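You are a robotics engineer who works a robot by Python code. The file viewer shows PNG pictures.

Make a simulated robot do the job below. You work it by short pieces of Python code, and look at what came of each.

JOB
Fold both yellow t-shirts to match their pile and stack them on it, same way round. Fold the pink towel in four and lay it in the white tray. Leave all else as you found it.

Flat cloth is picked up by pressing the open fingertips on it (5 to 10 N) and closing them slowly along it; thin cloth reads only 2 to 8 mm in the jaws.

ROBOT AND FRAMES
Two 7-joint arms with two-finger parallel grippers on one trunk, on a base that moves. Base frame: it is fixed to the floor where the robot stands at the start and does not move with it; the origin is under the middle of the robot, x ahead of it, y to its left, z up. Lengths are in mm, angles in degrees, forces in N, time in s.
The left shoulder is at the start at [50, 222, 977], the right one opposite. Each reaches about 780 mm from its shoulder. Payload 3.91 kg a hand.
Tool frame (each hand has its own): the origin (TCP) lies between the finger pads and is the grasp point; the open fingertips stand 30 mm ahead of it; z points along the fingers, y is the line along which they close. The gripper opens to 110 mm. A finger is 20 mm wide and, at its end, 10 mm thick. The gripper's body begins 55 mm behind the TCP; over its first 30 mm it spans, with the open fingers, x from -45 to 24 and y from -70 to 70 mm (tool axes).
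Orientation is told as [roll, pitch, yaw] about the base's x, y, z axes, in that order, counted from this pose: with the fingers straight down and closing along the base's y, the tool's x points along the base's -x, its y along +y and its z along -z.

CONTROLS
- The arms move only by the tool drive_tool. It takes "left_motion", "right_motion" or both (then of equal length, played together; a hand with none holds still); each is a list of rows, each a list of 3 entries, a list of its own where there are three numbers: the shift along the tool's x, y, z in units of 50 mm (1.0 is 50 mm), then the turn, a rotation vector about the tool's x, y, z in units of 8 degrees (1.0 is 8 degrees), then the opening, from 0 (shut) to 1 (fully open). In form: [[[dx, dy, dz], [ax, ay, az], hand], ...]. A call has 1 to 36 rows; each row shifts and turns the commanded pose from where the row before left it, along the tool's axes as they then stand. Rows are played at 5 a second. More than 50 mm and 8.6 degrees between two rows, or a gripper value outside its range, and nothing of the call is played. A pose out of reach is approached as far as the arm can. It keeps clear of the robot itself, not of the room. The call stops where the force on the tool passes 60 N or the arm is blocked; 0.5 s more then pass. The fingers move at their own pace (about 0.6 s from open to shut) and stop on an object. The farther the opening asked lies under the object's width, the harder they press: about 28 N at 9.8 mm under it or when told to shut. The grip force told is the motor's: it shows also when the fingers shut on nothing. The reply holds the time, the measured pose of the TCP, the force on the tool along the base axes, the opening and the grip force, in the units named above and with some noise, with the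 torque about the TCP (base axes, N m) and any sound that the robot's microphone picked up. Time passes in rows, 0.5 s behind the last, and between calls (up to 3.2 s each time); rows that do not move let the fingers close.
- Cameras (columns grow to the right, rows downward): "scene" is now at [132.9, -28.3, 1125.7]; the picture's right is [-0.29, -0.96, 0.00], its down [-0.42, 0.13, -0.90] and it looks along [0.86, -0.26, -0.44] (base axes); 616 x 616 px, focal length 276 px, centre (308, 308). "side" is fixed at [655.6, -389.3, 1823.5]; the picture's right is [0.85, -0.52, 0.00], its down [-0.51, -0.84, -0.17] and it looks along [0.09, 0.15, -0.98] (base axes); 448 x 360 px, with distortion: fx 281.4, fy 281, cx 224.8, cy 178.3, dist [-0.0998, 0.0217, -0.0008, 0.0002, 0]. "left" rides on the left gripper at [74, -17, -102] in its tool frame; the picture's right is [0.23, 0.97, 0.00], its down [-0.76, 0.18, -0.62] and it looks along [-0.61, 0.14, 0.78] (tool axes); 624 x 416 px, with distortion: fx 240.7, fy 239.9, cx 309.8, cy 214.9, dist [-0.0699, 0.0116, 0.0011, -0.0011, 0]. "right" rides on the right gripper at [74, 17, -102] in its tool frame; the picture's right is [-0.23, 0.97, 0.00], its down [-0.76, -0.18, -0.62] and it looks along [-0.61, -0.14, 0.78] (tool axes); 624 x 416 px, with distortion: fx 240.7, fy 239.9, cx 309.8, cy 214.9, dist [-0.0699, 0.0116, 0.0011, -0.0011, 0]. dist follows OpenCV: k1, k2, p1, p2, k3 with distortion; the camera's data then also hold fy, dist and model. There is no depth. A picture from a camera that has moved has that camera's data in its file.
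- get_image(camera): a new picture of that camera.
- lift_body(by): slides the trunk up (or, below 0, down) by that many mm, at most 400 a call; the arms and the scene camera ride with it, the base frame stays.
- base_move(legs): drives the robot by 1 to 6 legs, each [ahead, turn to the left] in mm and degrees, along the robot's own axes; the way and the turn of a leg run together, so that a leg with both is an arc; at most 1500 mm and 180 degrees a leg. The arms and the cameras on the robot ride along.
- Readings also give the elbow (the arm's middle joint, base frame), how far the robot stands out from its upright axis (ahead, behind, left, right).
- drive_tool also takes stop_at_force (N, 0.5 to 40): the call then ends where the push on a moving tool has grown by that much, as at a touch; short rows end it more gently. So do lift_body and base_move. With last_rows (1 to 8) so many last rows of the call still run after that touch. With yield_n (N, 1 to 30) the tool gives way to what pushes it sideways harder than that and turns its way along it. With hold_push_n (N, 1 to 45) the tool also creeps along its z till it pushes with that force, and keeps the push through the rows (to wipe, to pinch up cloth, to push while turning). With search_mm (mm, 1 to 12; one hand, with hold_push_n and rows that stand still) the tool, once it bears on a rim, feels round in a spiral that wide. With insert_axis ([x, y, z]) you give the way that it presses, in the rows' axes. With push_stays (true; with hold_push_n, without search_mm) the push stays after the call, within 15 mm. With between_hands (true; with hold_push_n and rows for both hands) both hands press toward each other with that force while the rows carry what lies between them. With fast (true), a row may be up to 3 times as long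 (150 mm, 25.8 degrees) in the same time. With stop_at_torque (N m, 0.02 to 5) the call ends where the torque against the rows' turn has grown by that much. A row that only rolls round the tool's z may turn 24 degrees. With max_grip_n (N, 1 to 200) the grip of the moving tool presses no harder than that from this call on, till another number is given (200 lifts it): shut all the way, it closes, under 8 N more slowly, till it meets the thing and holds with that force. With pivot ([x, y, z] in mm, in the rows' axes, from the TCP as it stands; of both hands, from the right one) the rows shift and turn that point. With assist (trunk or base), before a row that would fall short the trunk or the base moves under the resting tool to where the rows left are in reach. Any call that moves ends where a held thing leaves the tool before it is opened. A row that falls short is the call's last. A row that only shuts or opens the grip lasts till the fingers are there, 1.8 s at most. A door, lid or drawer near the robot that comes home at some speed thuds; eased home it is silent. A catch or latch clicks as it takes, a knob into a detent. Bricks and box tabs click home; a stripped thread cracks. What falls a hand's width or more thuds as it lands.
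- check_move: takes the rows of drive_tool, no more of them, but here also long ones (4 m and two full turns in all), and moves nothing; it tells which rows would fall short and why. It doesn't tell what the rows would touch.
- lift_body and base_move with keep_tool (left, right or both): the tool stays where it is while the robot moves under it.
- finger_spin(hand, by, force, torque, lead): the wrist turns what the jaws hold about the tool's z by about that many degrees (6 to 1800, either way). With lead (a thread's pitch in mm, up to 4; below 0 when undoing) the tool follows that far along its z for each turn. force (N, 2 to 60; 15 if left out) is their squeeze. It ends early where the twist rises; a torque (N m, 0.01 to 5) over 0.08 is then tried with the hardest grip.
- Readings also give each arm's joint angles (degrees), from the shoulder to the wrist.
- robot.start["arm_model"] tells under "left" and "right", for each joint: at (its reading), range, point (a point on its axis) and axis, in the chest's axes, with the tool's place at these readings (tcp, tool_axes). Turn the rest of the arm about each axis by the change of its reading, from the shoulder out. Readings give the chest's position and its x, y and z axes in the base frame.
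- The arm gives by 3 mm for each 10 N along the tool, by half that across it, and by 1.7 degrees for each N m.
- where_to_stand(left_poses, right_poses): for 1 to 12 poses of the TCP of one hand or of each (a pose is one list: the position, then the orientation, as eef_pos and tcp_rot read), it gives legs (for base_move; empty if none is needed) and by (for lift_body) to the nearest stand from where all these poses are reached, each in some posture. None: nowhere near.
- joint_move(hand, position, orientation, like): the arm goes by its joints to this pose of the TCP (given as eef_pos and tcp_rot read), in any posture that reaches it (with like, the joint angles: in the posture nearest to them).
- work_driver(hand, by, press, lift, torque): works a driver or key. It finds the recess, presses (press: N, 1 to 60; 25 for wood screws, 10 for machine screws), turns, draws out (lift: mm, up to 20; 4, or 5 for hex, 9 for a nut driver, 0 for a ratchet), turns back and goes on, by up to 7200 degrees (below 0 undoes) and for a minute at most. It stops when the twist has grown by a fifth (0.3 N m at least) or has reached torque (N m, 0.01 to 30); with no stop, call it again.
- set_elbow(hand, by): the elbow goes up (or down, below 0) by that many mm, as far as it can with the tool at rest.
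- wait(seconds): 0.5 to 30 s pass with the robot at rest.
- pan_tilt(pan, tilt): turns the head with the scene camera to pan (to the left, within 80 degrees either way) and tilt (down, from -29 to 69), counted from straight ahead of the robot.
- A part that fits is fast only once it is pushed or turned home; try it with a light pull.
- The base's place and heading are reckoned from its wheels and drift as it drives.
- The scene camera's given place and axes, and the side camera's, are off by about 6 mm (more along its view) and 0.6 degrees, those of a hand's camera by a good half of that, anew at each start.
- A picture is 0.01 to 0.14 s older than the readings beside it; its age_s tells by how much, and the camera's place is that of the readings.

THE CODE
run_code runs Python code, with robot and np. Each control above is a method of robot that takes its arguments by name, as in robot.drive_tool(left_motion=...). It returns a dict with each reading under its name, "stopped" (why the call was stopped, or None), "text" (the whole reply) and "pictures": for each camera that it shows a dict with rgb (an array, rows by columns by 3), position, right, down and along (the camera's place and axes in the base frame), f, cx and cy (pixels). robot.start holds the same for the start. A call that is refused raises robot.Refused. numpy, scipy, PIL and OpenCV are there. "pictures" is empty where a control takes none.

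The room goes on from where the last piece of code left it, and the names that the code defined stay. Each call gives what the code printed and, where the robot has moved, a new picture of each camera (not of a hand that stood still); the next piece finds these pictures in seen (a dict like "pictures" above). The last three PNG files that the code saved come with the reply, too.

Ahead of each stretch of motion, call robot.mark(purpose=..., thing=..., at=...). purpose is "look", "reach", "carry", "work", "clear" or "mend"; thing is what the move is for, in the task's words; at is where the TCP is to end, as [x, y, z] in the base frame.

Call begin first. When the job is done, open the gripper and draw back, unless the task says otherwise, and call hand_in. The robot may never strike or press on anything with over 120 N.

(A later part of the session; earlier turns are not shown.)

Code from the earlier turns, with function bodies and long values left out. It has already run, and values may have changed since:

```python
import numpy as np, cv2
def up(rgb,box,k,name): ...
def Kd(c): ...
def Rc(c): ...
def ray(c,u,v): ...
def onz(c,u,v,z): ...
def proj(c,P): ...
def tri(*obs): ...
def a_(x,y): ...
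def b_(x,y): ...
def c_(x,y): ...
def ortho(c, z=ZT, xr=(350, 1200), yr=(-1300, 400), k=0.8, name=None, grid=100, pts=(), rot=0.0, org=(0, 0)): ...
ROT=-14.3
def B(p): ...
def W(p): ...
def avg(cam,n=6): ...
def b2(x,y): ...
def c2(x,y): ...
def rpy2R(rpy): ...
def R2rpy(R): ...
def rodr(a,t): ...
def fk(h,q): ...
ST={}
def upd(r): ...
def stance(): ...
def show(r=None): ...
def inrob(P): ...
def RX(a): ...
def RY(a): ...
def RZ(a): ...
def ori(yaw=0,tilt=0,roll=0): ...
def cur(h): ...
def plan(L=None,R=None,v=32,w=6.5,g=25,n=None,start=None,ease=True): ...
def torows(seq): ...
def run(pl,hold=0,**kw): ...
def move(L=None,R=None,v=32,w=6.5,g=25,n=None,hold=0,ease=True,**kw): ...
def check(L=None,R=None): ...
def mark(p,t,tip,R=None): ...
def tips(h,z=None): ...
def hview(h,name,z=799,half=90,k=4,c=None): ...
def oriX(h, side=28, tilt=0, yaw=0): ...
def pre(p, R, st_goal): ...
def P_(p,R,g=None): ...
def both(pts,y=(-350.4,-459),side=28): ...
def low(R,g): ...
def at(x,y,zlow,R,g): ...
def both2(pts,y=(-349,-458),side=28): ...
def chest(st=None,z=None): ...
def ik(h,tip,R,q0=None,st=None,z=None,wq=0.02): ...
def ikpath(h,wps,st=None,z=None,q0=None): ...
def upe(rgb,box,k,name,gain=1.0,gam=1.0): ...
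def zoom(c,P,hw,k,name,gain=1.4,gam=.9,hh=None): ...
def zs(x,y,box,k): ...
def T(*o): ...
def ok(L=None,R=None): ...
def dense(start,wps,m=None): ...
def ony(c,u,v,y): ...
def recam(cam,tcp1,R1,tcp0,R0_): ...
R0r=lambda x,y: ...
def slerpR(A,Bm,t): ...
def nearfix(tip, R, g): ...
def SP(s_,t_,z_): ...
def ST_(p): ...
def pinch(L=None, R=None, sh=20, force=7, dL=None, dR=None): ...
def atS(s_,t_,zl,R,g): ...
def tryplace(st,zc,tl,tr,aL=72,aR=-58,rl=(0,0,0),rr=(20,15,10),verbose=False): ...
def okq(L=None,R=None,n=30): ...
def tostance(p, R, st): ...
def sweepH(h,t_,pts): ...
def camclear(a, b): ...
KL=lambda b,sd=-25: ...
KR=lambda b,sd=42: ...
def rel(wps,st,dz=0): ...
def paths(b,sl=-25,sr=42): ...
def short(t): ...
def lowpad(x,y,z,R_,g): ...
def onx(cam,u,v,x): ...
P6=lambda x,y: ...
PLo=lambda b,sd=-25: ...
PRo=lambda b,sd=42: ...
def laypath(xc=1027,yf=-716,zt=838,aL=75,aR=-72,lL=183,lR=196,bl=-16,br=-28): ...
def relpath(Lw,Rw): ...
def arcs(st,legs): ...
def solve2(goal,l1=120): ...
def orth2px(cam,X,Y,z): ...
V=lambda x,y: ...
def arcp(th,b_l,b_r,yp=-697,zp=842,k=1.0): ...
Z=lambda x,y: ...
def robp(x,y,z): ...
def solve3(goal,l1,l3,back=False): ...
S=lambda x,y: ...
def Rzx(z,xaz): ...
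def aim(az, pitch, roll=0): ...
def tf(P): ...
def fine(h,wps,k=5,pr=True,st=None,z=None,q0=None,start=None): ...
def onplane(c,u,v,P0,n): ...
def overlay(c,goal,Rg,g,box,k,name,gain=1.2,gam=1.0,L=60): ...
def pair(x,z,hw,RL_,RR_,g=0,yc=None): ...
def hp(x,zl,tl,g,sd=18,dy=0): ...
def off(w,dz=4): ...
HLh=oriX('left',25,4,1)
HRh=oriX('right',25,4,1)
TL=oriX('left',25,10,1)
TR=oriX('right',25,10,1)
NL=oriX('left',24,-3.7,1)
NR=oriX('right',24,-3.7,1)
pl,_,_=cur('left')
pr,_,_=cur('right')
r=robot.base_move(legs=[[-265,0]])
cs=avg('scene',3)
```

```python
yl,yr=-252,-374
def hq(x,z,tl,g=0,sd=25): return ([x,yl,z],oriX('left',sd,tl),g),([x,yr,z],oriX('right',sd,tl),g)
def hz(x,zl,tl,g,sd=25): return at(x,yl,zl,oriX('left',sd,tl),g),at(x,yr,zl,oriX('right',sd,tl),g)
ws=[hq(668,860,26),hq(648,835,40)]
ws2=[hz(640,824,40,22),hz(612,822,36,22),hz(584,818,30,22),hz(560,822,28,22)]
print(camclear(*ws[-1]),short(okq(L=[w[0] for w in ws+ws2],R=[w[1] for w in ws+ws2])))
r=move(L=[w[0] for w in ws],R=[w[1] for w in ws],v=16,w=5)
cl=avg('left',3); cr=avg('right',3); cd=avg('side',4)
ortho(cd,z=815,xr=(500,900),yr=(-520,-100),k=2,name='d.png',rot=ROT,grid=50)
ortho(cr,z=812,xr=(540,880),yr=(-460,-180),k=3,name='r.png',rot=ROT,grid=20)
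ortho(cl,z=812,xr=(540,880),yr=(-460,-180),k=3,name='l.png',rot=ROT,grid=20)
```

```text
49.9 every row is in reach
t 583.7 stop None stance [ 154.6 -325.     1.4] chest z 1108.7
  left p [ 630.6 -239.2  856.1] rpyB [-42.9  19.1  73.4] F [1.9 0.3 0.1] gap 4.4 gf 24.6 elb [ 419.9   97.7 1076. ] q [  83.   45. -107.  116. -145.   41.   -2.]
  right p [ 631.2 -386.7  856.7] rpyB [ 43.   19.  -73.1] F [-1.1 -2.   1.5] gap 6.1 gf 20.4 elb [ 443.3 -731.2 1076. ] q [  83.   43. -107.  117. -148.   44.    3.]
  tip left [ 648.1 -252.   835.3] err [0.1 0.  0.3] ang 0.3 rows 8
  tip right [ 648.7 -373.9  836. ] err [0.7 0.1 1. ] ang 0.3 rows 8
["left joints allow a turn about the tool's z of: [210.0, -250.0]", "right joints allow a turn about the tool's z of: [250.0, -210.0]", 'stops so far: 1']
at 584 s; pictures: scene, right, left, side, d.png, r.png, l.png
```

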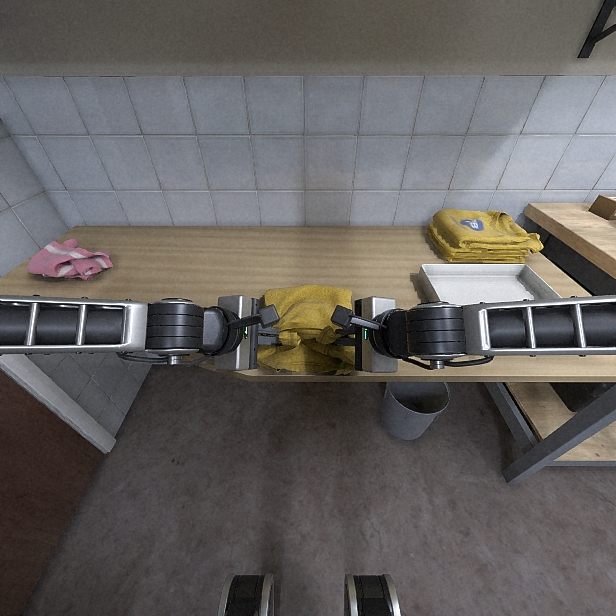

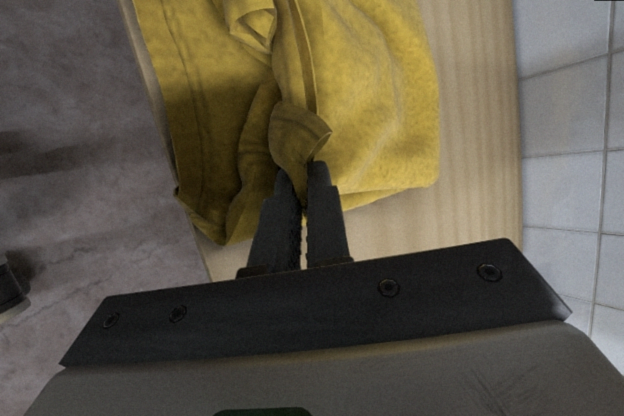

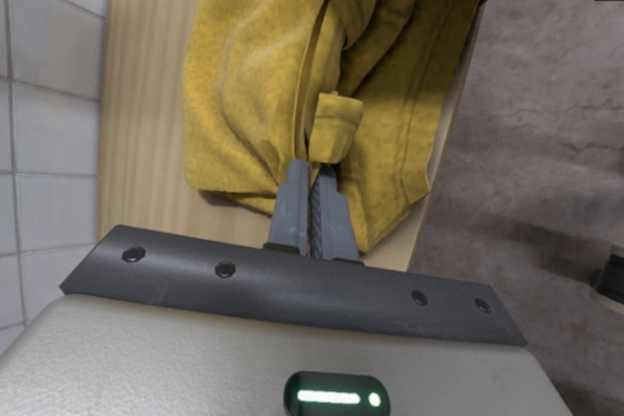

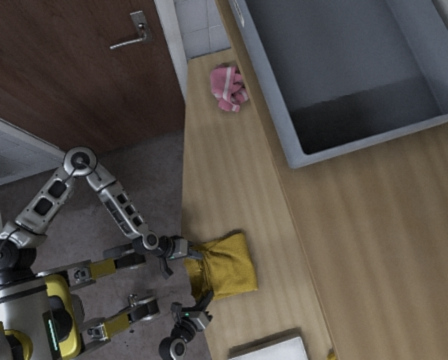

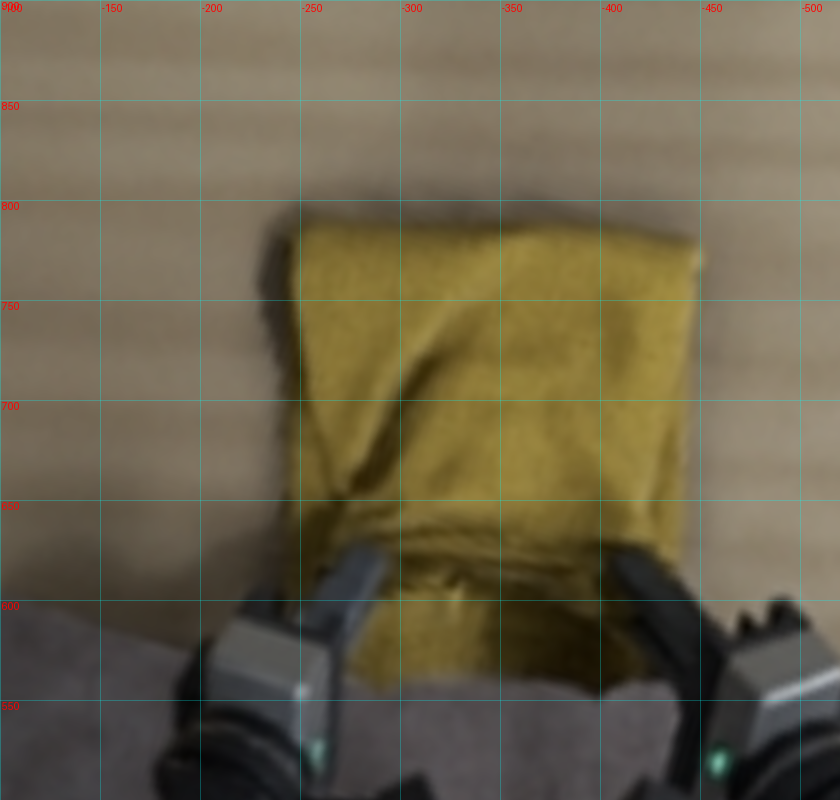

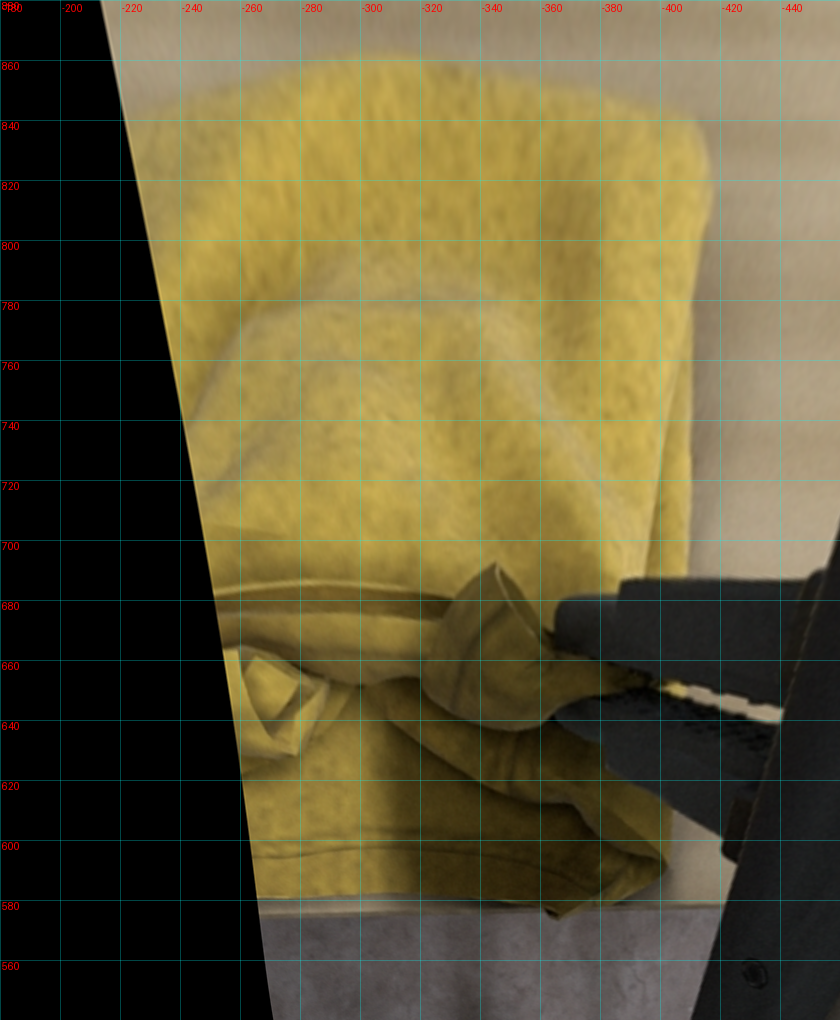

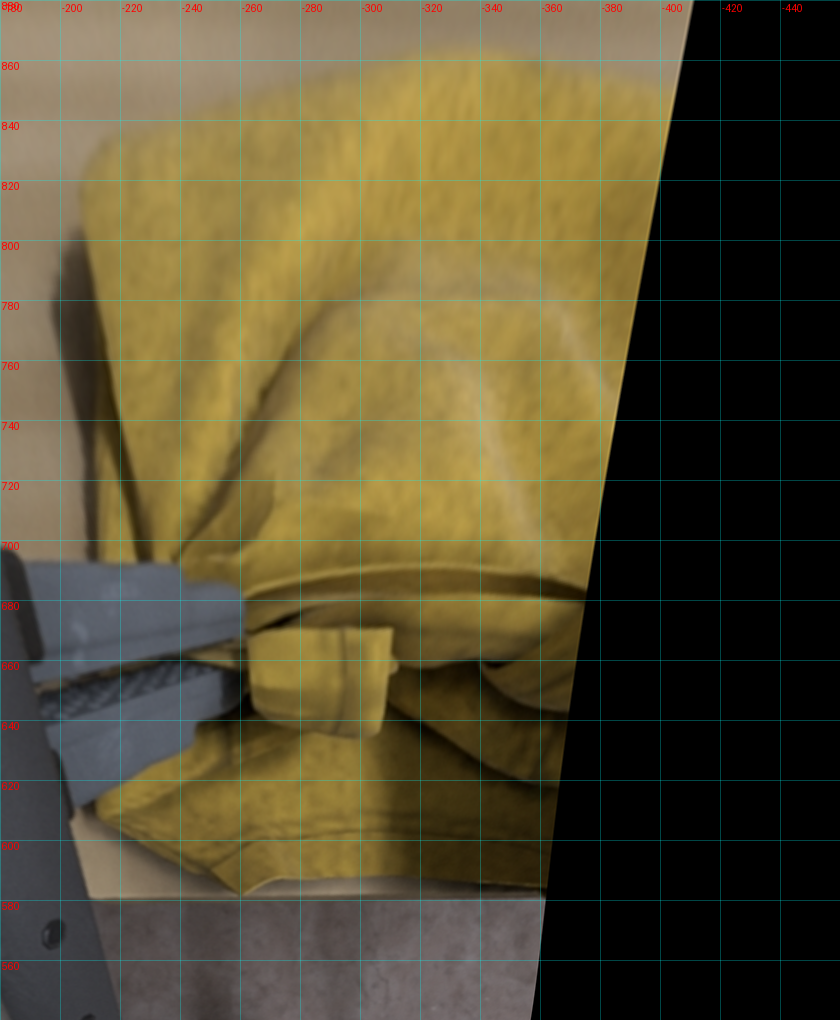

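```python
ws2=[hz(642,825,40,22),hz(614,823,36,22),hz(588,819,30,22),hz(570,826,28,22),hz(566,865,26,22)]
t=okq(L=[w[0] for w in ws2],R=[w[1] for w in ws2]); print(short(t))
mark('clear','yellow t-shirt hem',ws2[-1][1][0],ws2[-1][1][1])
r=move(L=[w[0] for w in ws2],R=[w[1] for w in ws2],v=14,g=10)
cl=avg('left',3); cr=avg('right',3); cd=avg('side',4)
ortho(cd,z=815,xr=(480,880),yr=(-520,-100),k=2,name='d.png',rot=ROT,grid=50)
ortho(cr,z=815,xr=(500,840),yr=(-460,-180),k=3,name='r.png',rot=ROT,grid=20)
ortho(cl,z=815,xr=(500,840),yr=(-460,-180),k=3,name='l.png',rot=ROT,grid=20)
```

```text
every row is in reach
t 591.1 stop None stance [ 154.6 -325.     1.4] chest z 1108.7
  left p [ 554.7 -240.1  902. ] rpyB [-28.5  22.1  78.1] F [ 0.6  0.4 -0.1] gap 22.4 gf 0.0 elb [ 407.9  112.3 1122. ] q [  95.   49. -108.  129. -120.   49.   -5.]
  right p [ 554.  -386.3  901.2] rpyB [ 28.1  22.  -78.6] F [-1.2 -2.1 -1.5] gap 21.7 gf 0.1 elb [ 434.4 -744.8 1116. ] q [  93.   46. -105.  130. -123.   53.    0.]
  tip left [ 566.7 -252.8  877.6] err [ 0.7 -0.8 -0.4] ang 0.4 rows 12
  tip right [ 565.9 -373.8  876.7] err [-0.1  0.2 -1.3] ang 0.4 rows 12
["left joints allow a turn about the tool's z of: [200.0, -190.0]", "right joints allow a turn about the tool's z of: [240.0, -210.0]", 'stops so far: 1']
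at 591 s; pictures: scene, right, left, side, d.png, r.png, l.png
```

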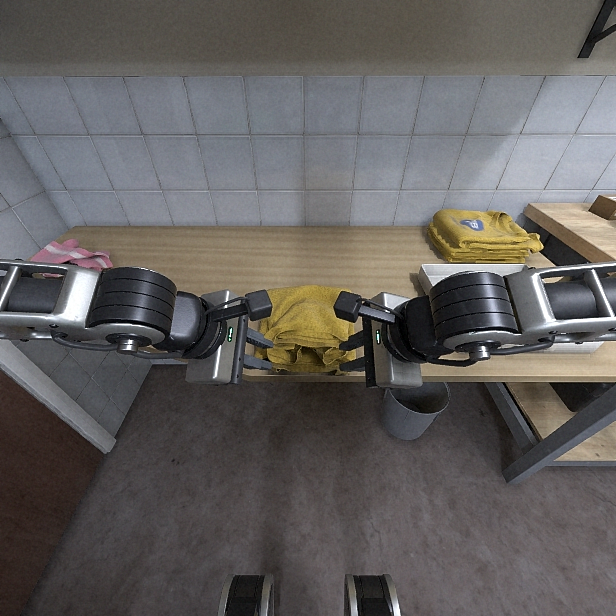

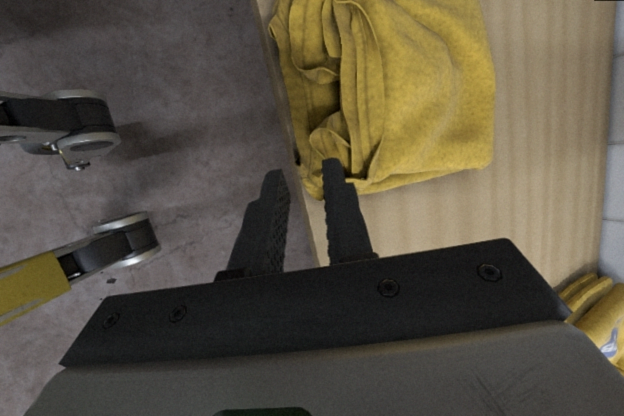

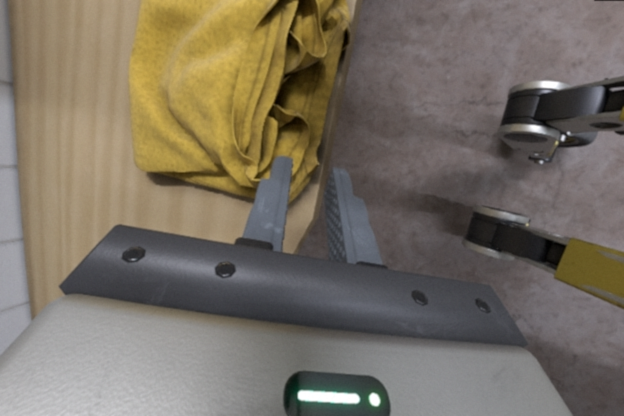

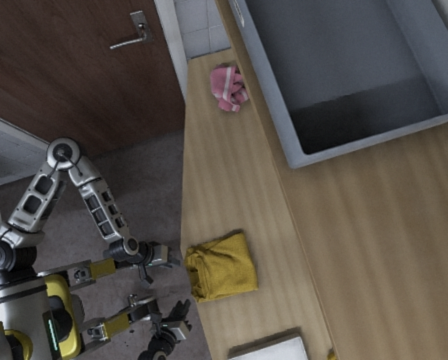

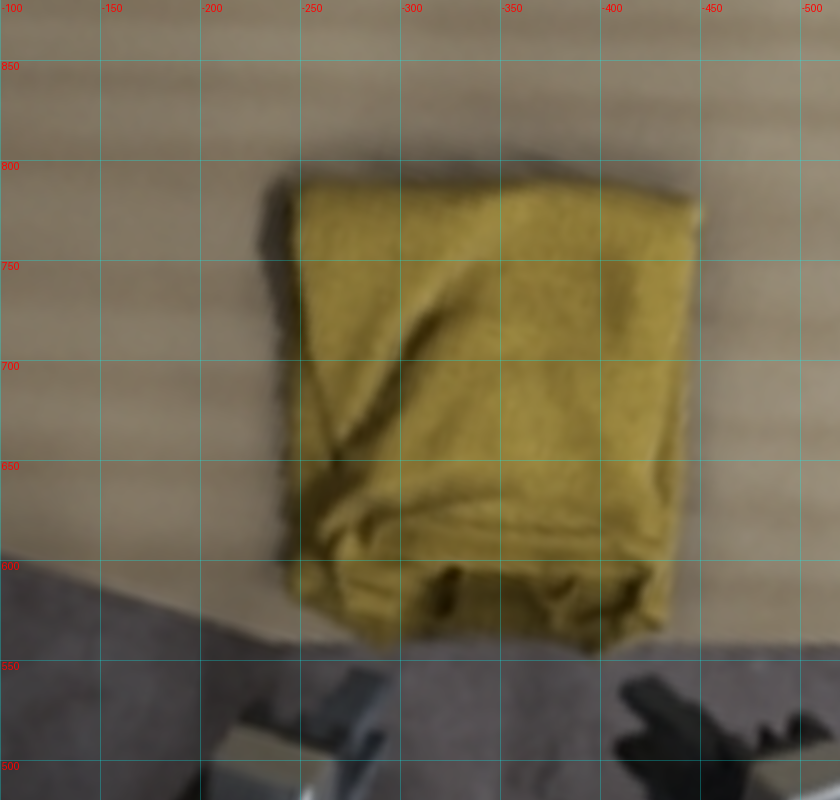

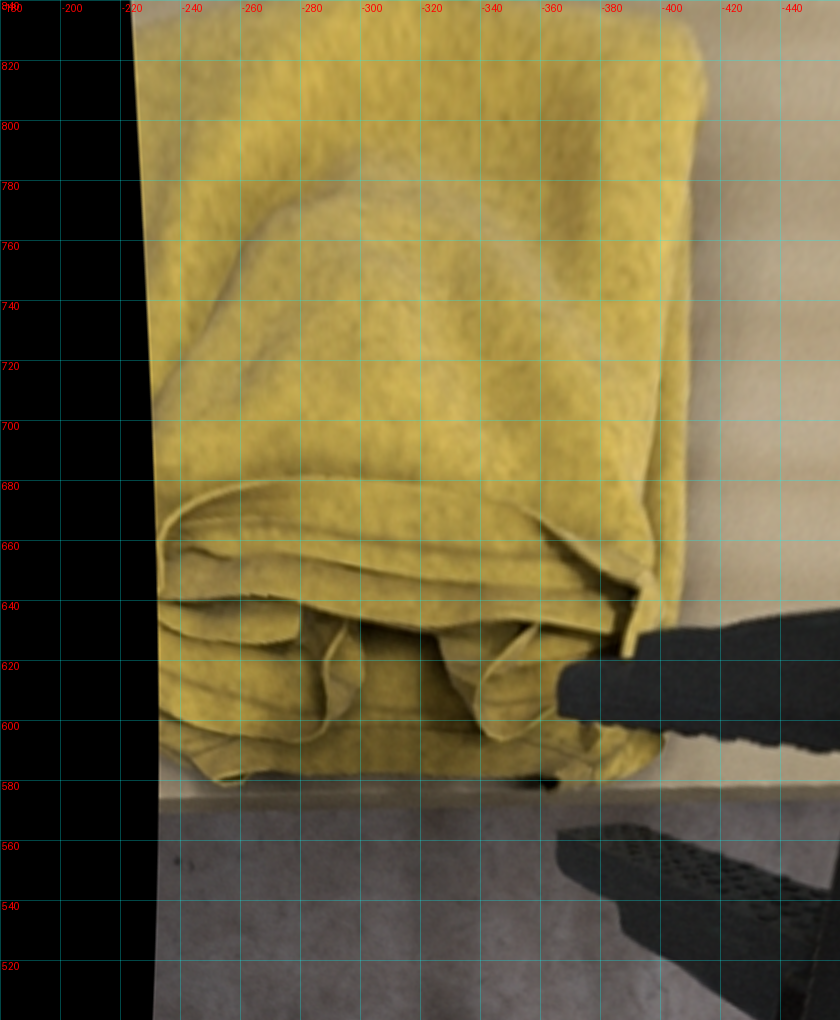

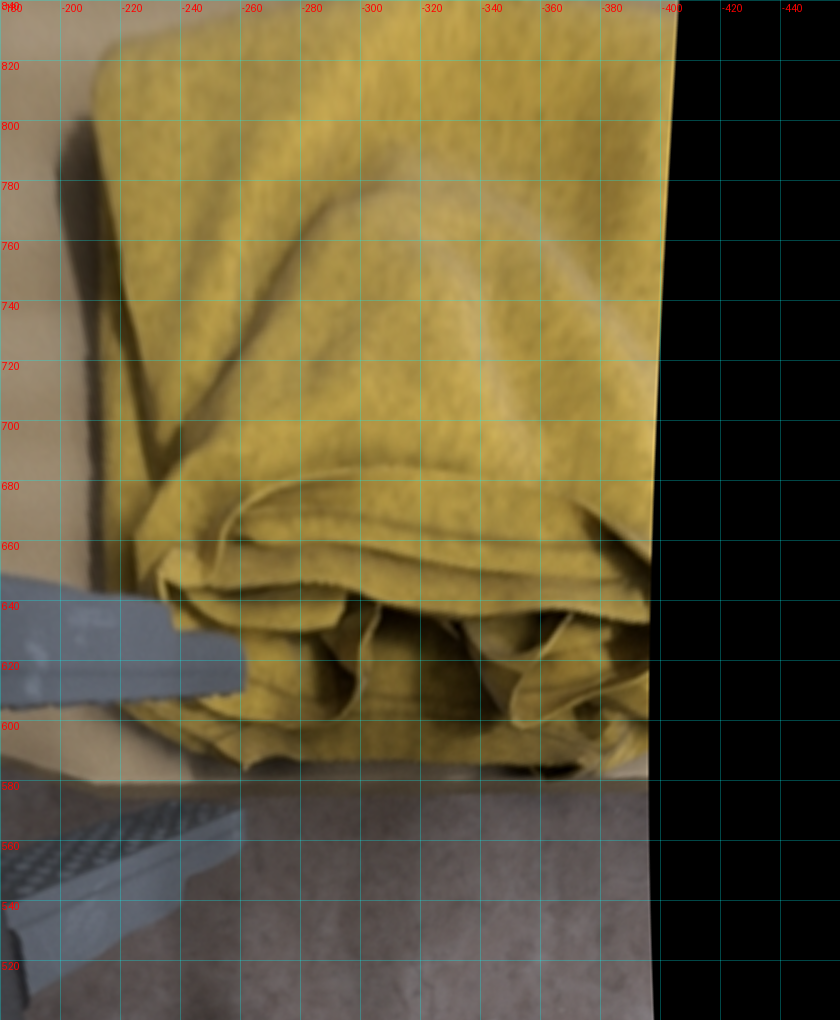

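```python
yl,yr=-256,-370
ws=[hz(640,866,10,0),hz(692,852,2,0),hz(694,823,0,0),hz(660,820,0,0),hz(618,818,0,0),hz(606,822,0,0),hz(612,858,4,0)]
print(camclear(*ws[3])); t=okq(L=[w[0] for w in ws],R=[w[1] for w in ws]); print(short(t))
mark('work','yellow t-shirt hem',ws[-2][1][0],ws[-2][1][1])
r=move(L=[w[0] for w in ws],R=[w[1] for w in ws],v=18,g=10)
cl=avg('left',3); cr=avg('right',3); cd=avg('side',4)
ortho(cd,z=815,xr=(480,880),yr=(-520,-100),k=2,name='d.png',rot=ROT,grid=50)
ortho(cr,z=815,xr=(500,840),yr=(-460,-180),k=3,name='r.png',rot=ROT,grid=20)
ortho(cl,z=815,xr=(500,840),yr=(-460,-180),k=3,name='l.png',rot=ROT,grid=20)
```

```text
41.9
every row is in reach
t 595.2 stop None stance [ 154.6 -325.     1.4] chest z 1108.0
  left p [ 610.2 -242.6  889.6] rpyB [-3.9 24.9 88.3] F [ 0.6  1.  -1.6] gap 0.0 gf 21.8 elb [ 441.6   73.3 1117. ] q [  93.   39. -103.  101.  -78.   56.  -35.]
  right p [ 610.1 -382.7  891.2] rpyB [  4.4  25.2 -88.5] F [-1.2 -0.8 -2.4] gap 0.0 gf 19.6 elb [ 459.  -711.7 1113. ] q [  92.   38. -101.  102.  -82.   56.  -29.]
  tip left [ 611.9 -255.2  862.5] err [-0.1  0.8 -0.5] ang 0.5 rows 18
  tip right [ 612.1 -369.9  864.1] err [0.1 0.1 1.2] ang 0.4 rows 18
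["left joints allow a turn about the tool's z of: [130.0, -230.0]", "right joints allow a turn about the tool's z of: [230.0, -140.0]", 'stops so far: 1']
at 595 s; pictures: scene, right, left, side, d.png, r.png, l.png
```

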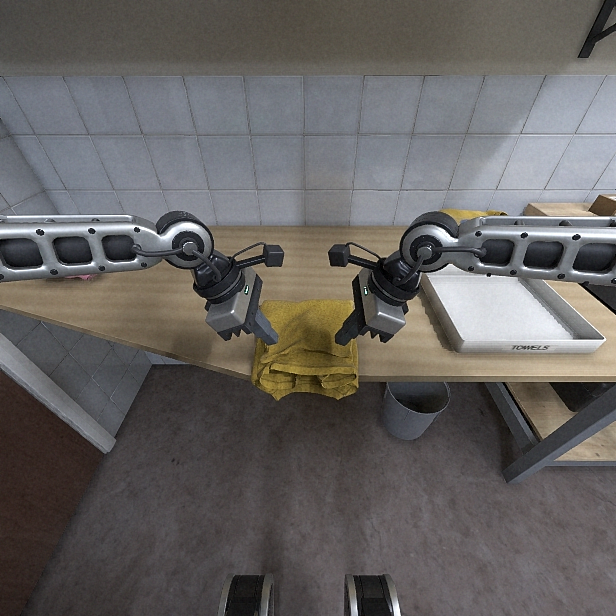

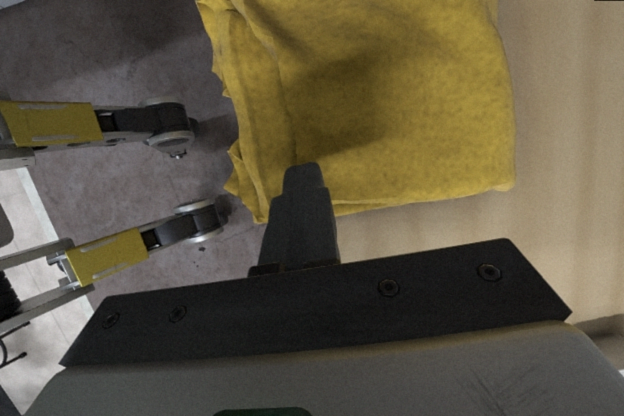

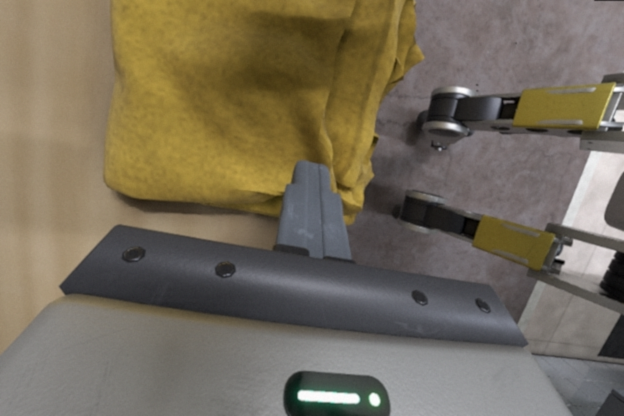

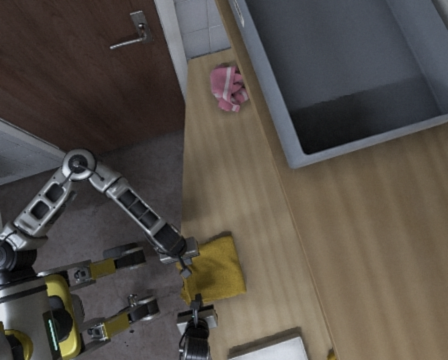

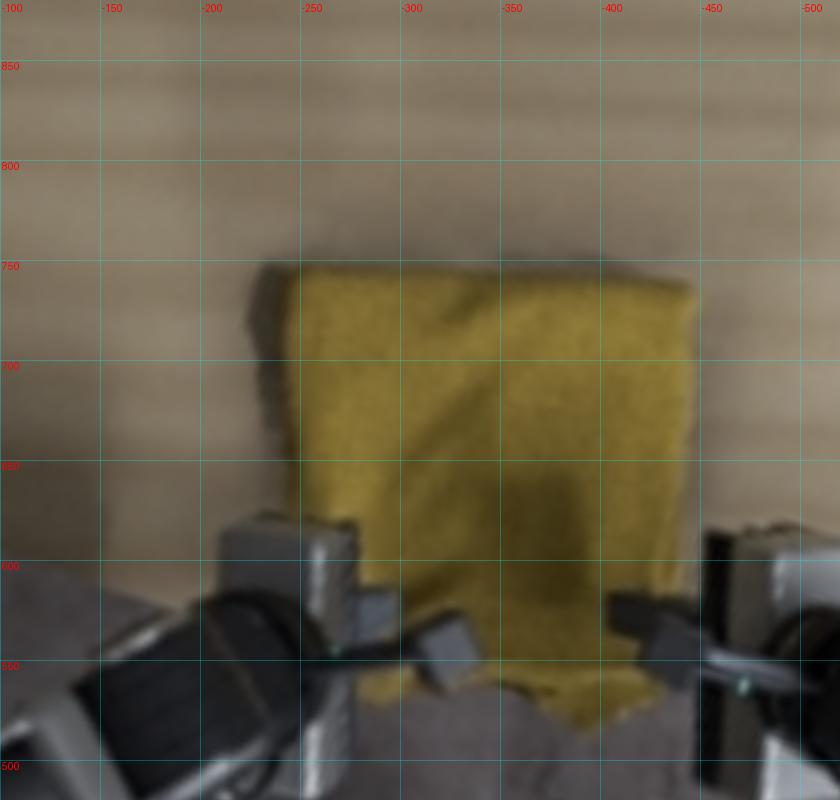

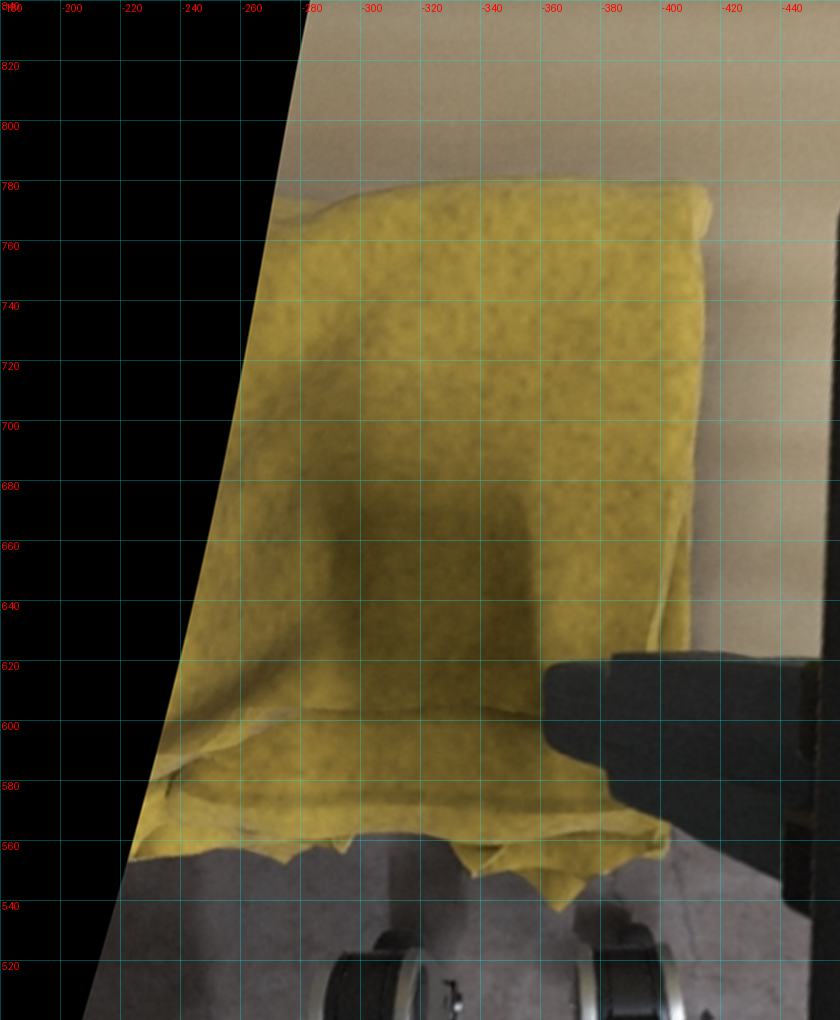

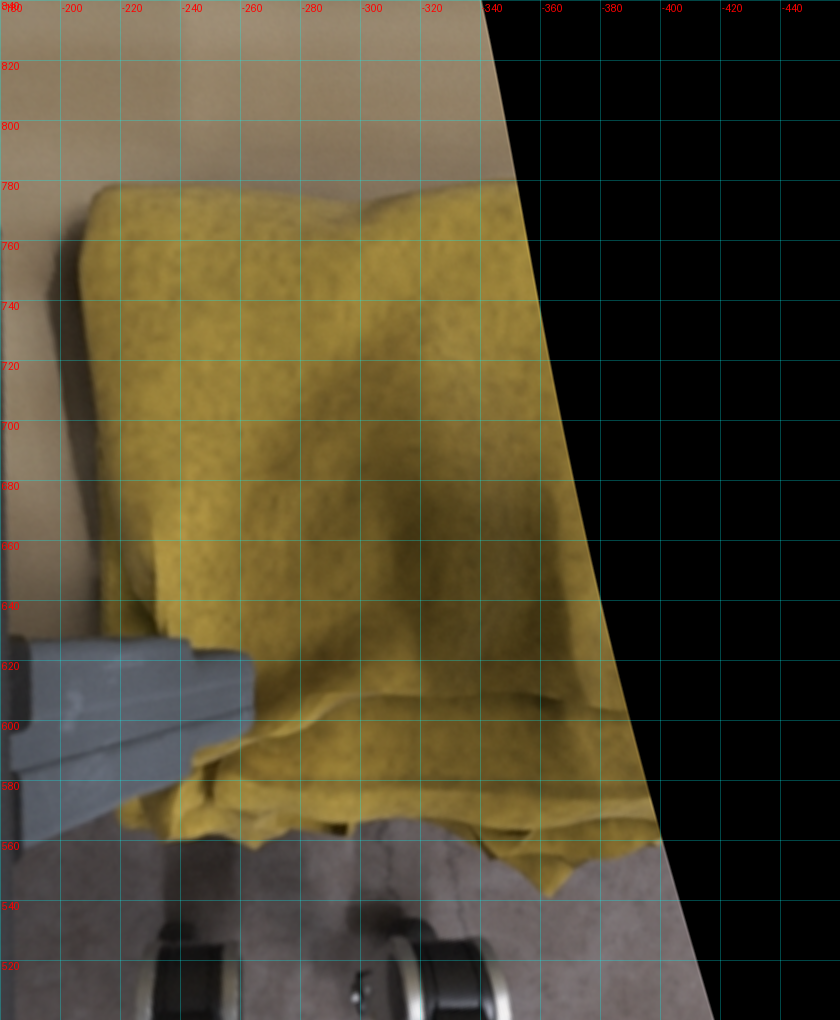

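```python
ws=[hz(640,846,0,0),hz(642,819,0,0),hz(622,816,0,0),hz(604,816,0,0),hz(602,852,4,0)]
mark('work','yellow t-shirt',ws[-2][1][0],ws[-2][1][1])
r=move(L=[w[0] for w in ws],R=[w[1] for w in ws],v=14,g=10)
cl=avg('left',3); cr=avg('right',3); cd=avg('side',4); cs=avg('scene',4)
ortho(cd,z=815,xr=(480,880),yr=(-520,-100),k=2,name='d.png',rot=ROT,grid=50)
ortho(cr,z=815,xr=(500,840),yr=(-460,-180),k=3,name='r.png',rot=ROT,grid=20)
upe(cs['rgb'],(230,280,390,440),6,'s.png',1.4,.9)
```

```text
t 598.0 stop None stance [ 154.6 -325.     1.4] chest z 1107.4
  left p [ 599.7 -243.4  883.5] rpyB [-4.5 24.8 88.2] F [0.6 0.1 0.1] gap 0.0 gf 22.0 elb [ 439.6   77.  1117. ] q [  93.   40. -104.  104.  -80.   54.  -32.]
  right p [ 599.8 -382.4  883.3] rpyB [  4.2  24.9 -88.2] F [ 1.4 -1.8 -2.7] gap 0.0 gf 19.9 elb [ 458.5 -713.9 1113. ] q [  92.   39. -103.  104.  -83.   54.  -28.]
  tip left [ 601.7 -256.   856.4] err [-0.3 -0.  -0.6] ang 0.2 rows 11
  tip right [ 601.6 -369.7  856.2] err [-0.4  0.3 -0.8] ang 0.2 rows 11
["left joints allow a turn about the tool's z of: [140.0, -230.0]", "right joints allow a turn about the tool's z of: [230.0, -140.0]", 'stops so far: 1']
at 598 s; pictures: scene, right, left, side, d.png, r.png, s.png
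```

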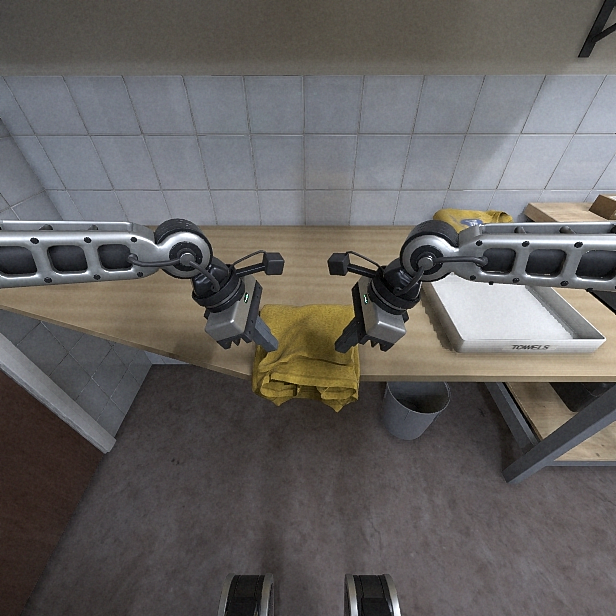

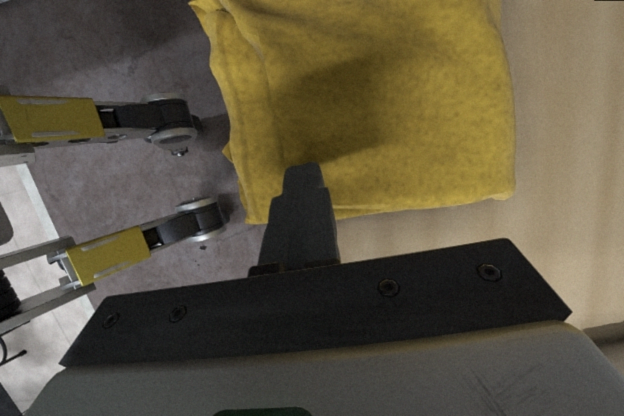

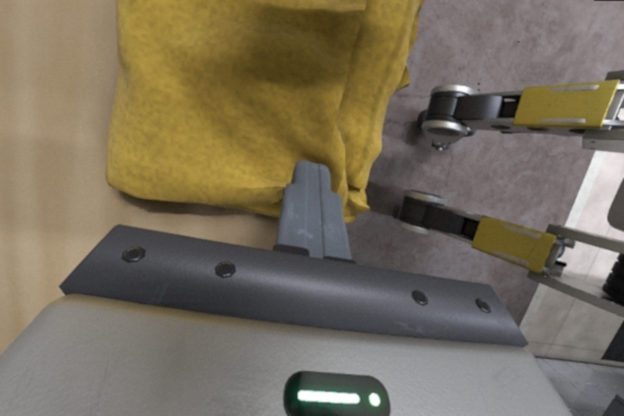

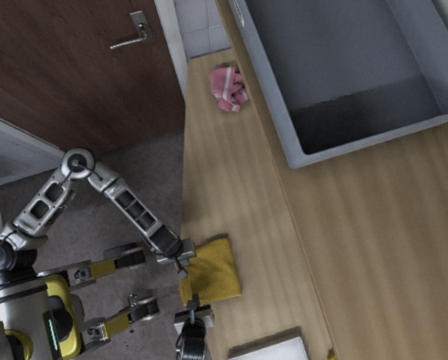

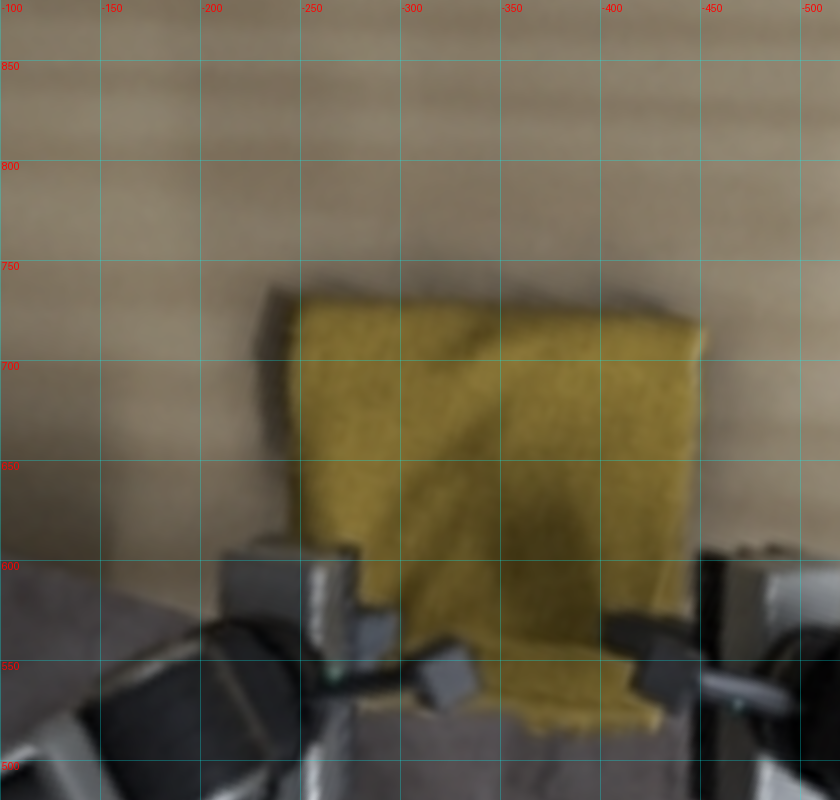

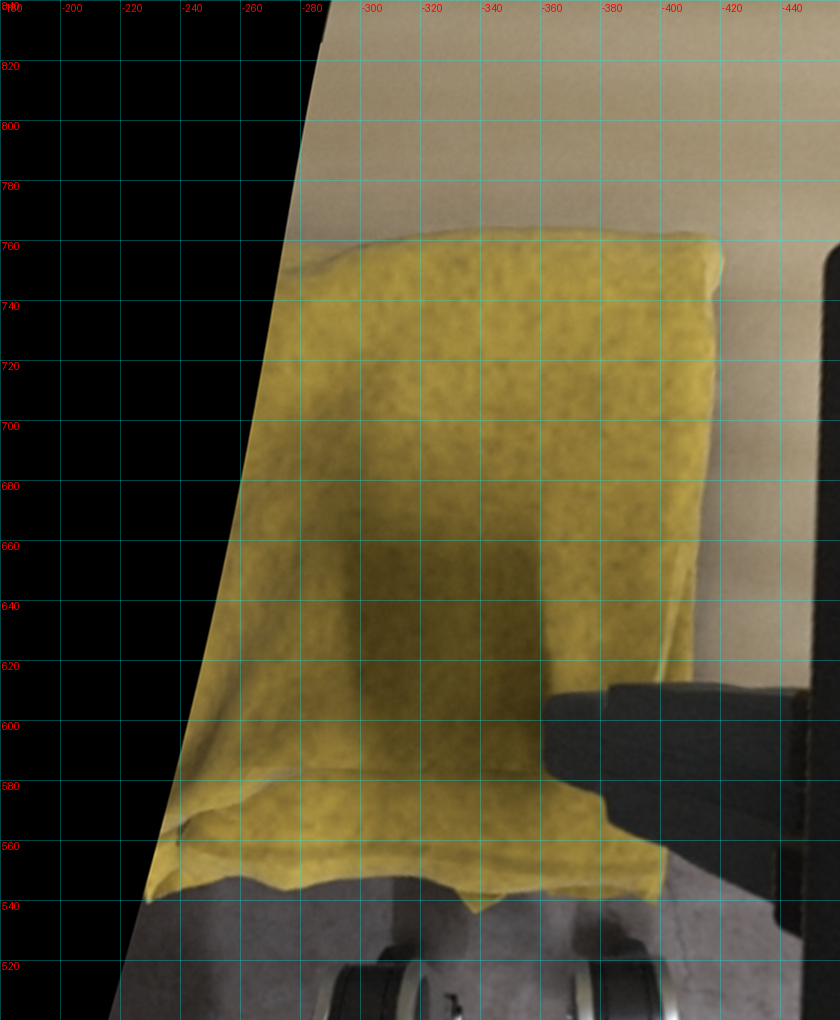

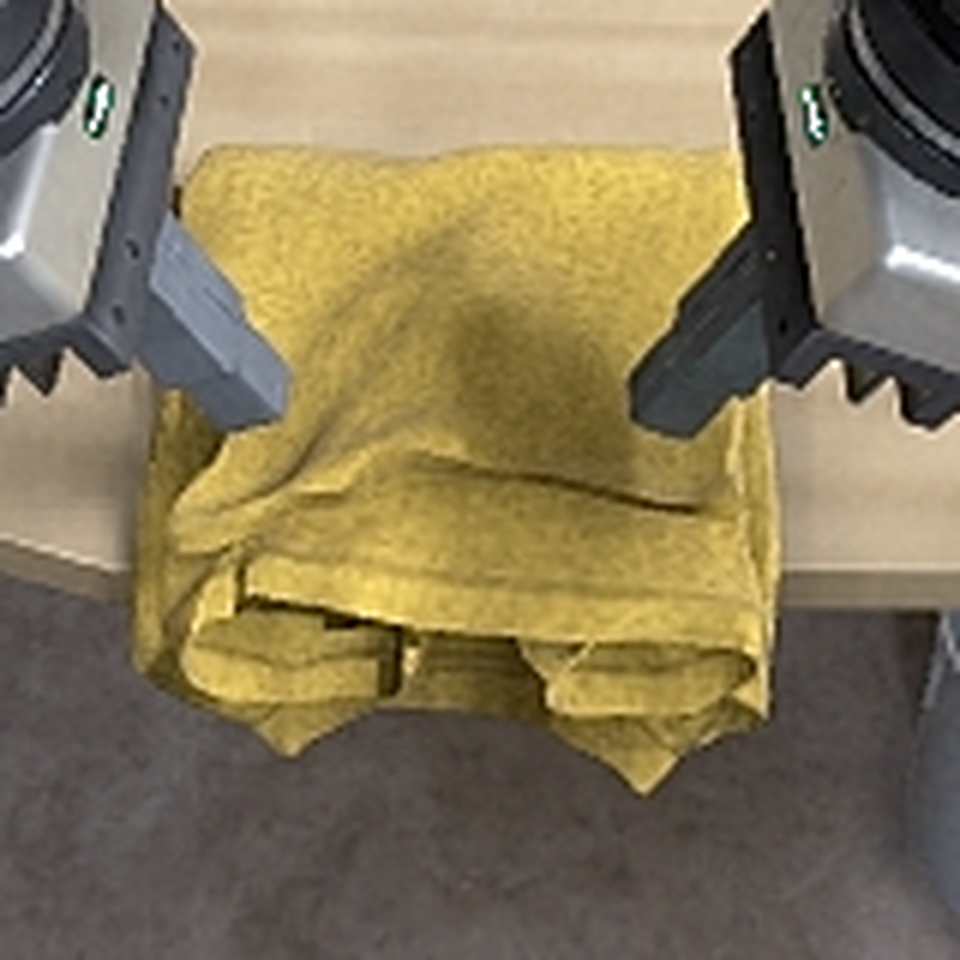

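```python
legs=[[-118,1.5]]; stS=arcs(stance(),legs)[-1]; print(stS)
ycP=-312
sL_=lowpad(500,ycP+72-30,738,KL(80),100); sR_=lowpad(505,ycP-66-52,738,KR(80),100)
iL=lowpad(565,ycP+72,738,KL(80),100); iR=lowpad(563,ycP-66,738,KR(80),100)
print(camclear(sL_,sR_),camclear(iL,iR))
mark('reach','folded yellow t-shirt',iR[0],KR(80))
r=robot.base_move(legs=legs); upd(r); show(r)
pl,Rl,_=cur('left'); pr,Rr,_=cur('right')
mL=([478,-250,835],oriX('left',5,40),60); mR=([478,-420,835],oriX('right',40,40),60)
P=plan([mL,sL_],[mR,sR_],v=30,w=7); print([float(camclear(a,b)) for a,b in zip(P['left'],P['right'])])
fine('left',[mL,sL_,iL]); fine('right',[mR,sR_,iR])
print(short(okq(L=[mL,sL_,iL],R=[mR,sR_,iR])))
```

```text
[  36.6 -329.4    2.9]
43.2 21.3
t 599.5 stop None stance [  42.7 -329.2    2.5] chest z 1107.4
  left p [ 484.8 -236.3  883.6] rpyB [-4.5 24.8 89.7] F [ 0.5  0.9 -1.7] gap 0.0 gf 22.2 elb [ 316.1   79.6 1117. ] q [  93.   40. -104.  104.  -80.   54.  -32.]
  right p [ 488.5 -375.5  883.4] rpyB [  4.2  24.9 -86.7] F [ 1.1 -2.1 -2. ] gap 0.0 gf 19.6 elb [ 355.4 -710.2 1113. ] q [  92.   39. -103.  104.  -83.   54.  -28.]
[41.4, 47.1, 57.9, 67.6, 75.8, 81.9, 85.5, 81.6, 74.1, 66.4, 58.9, 52.3, 47.2, 43.9, 43.2]
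[ 478 -250  835] q [  90.   30. -113.  126. -146.   74.   16.] err 0.0 0.0 elb [ 343.   41. 1099.] wr [ 337. -231. 1003.]
[ 509. -270.  787.] q [  75.  -10. -136.   88. -158.  114.   50.] err 0.0 0.0 elb [ 363. -159. 1020.] wr [ 312. -363.  822.]
[ 574. -240.  787.] q [  78.   -6. -137.   82. -160.  102.   48.] err 0.0 0.0 elb [ 370. -137. 1034.] wr [ 377. -333.  822.]
[ 478 -420  835] q [  70.   65.  -99.  126. -145.   23.  -15.] err 0.0 0.0 elb [ 245. -806. 1055.] wr [ 370. -561.  964.]
[ 514. -430.  787.] q [   2.   45.  -38.  106. -163.   -5.  -64.] err 0.0 0.0 elb [ 134. -751.  890.] wr [ 353. -577.  816.]
[ 572. -378.  787.] q [  16.   36.  -46.   95. -163.   -1.  -64.] err 0.0 0.0 elb [ 193. -707.  871.] wr [ 411. -525.  816.]
every row is in reach
at 599 s; pictures: scene, right, left, side
```

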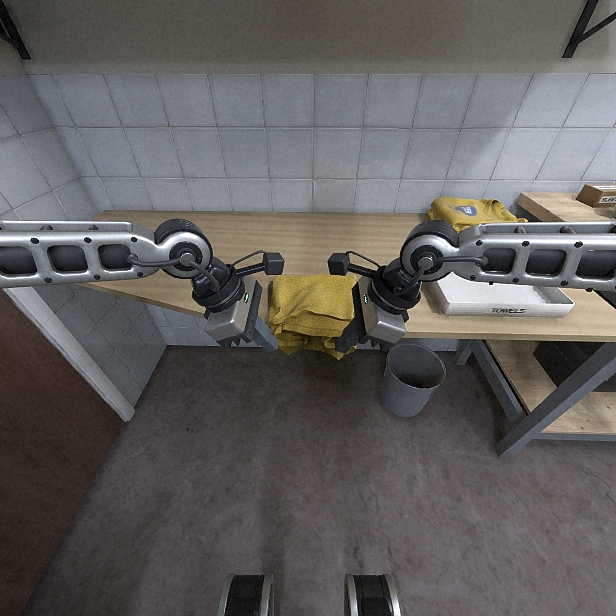

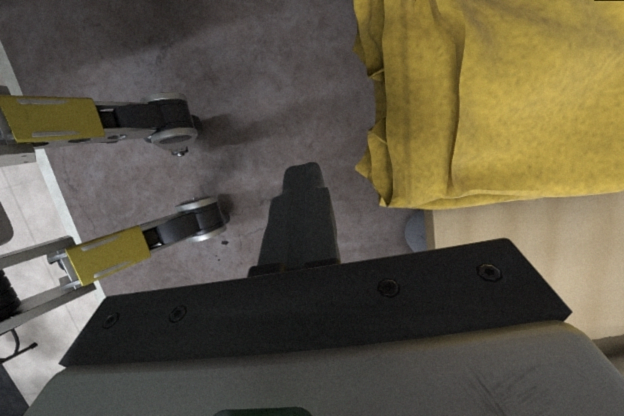

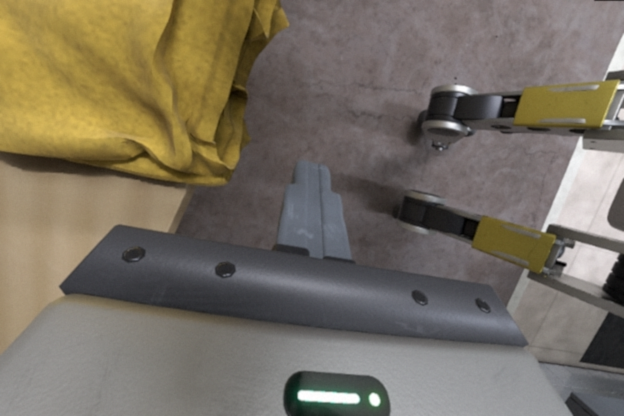

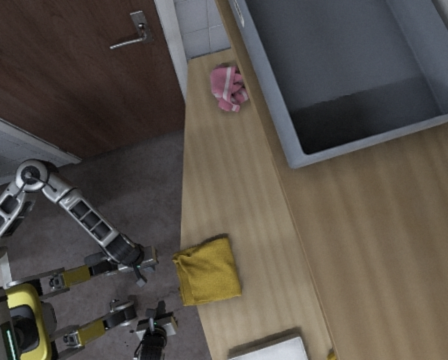

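```python
cl=avg('left',3); cr=avg('right',3); cs=avg('scene',4)
ortho(cl,z=800,xr=(480,680),yr=(-460,-160),k=3.5,name='l.png',rot=ROT,grid=20)
ortho(cr,z=800,xr=(480,680),yr=(-460,-160),k=3.5,name='r.png',rot=ROT,grid=20)
ortho(cs,z=800,xr=(450,1200),yr=(-1100,-100),k=1.2,name='o.png',rot=ROT,grid=50)
T((cl,288,25),(cs,287,355)); T((cr,355,170),(cs,339,359))
```

```text
[ 493.7 -298.2  861.9] [array([30.6, 66. ]), array([ 13.8, -14.6])]
[ 531.1 -371.9  764.7] [array([0.2, 2. ]), array([-1., -0.])]
at 599 s; pictures: l.png, r.png, o.png
```

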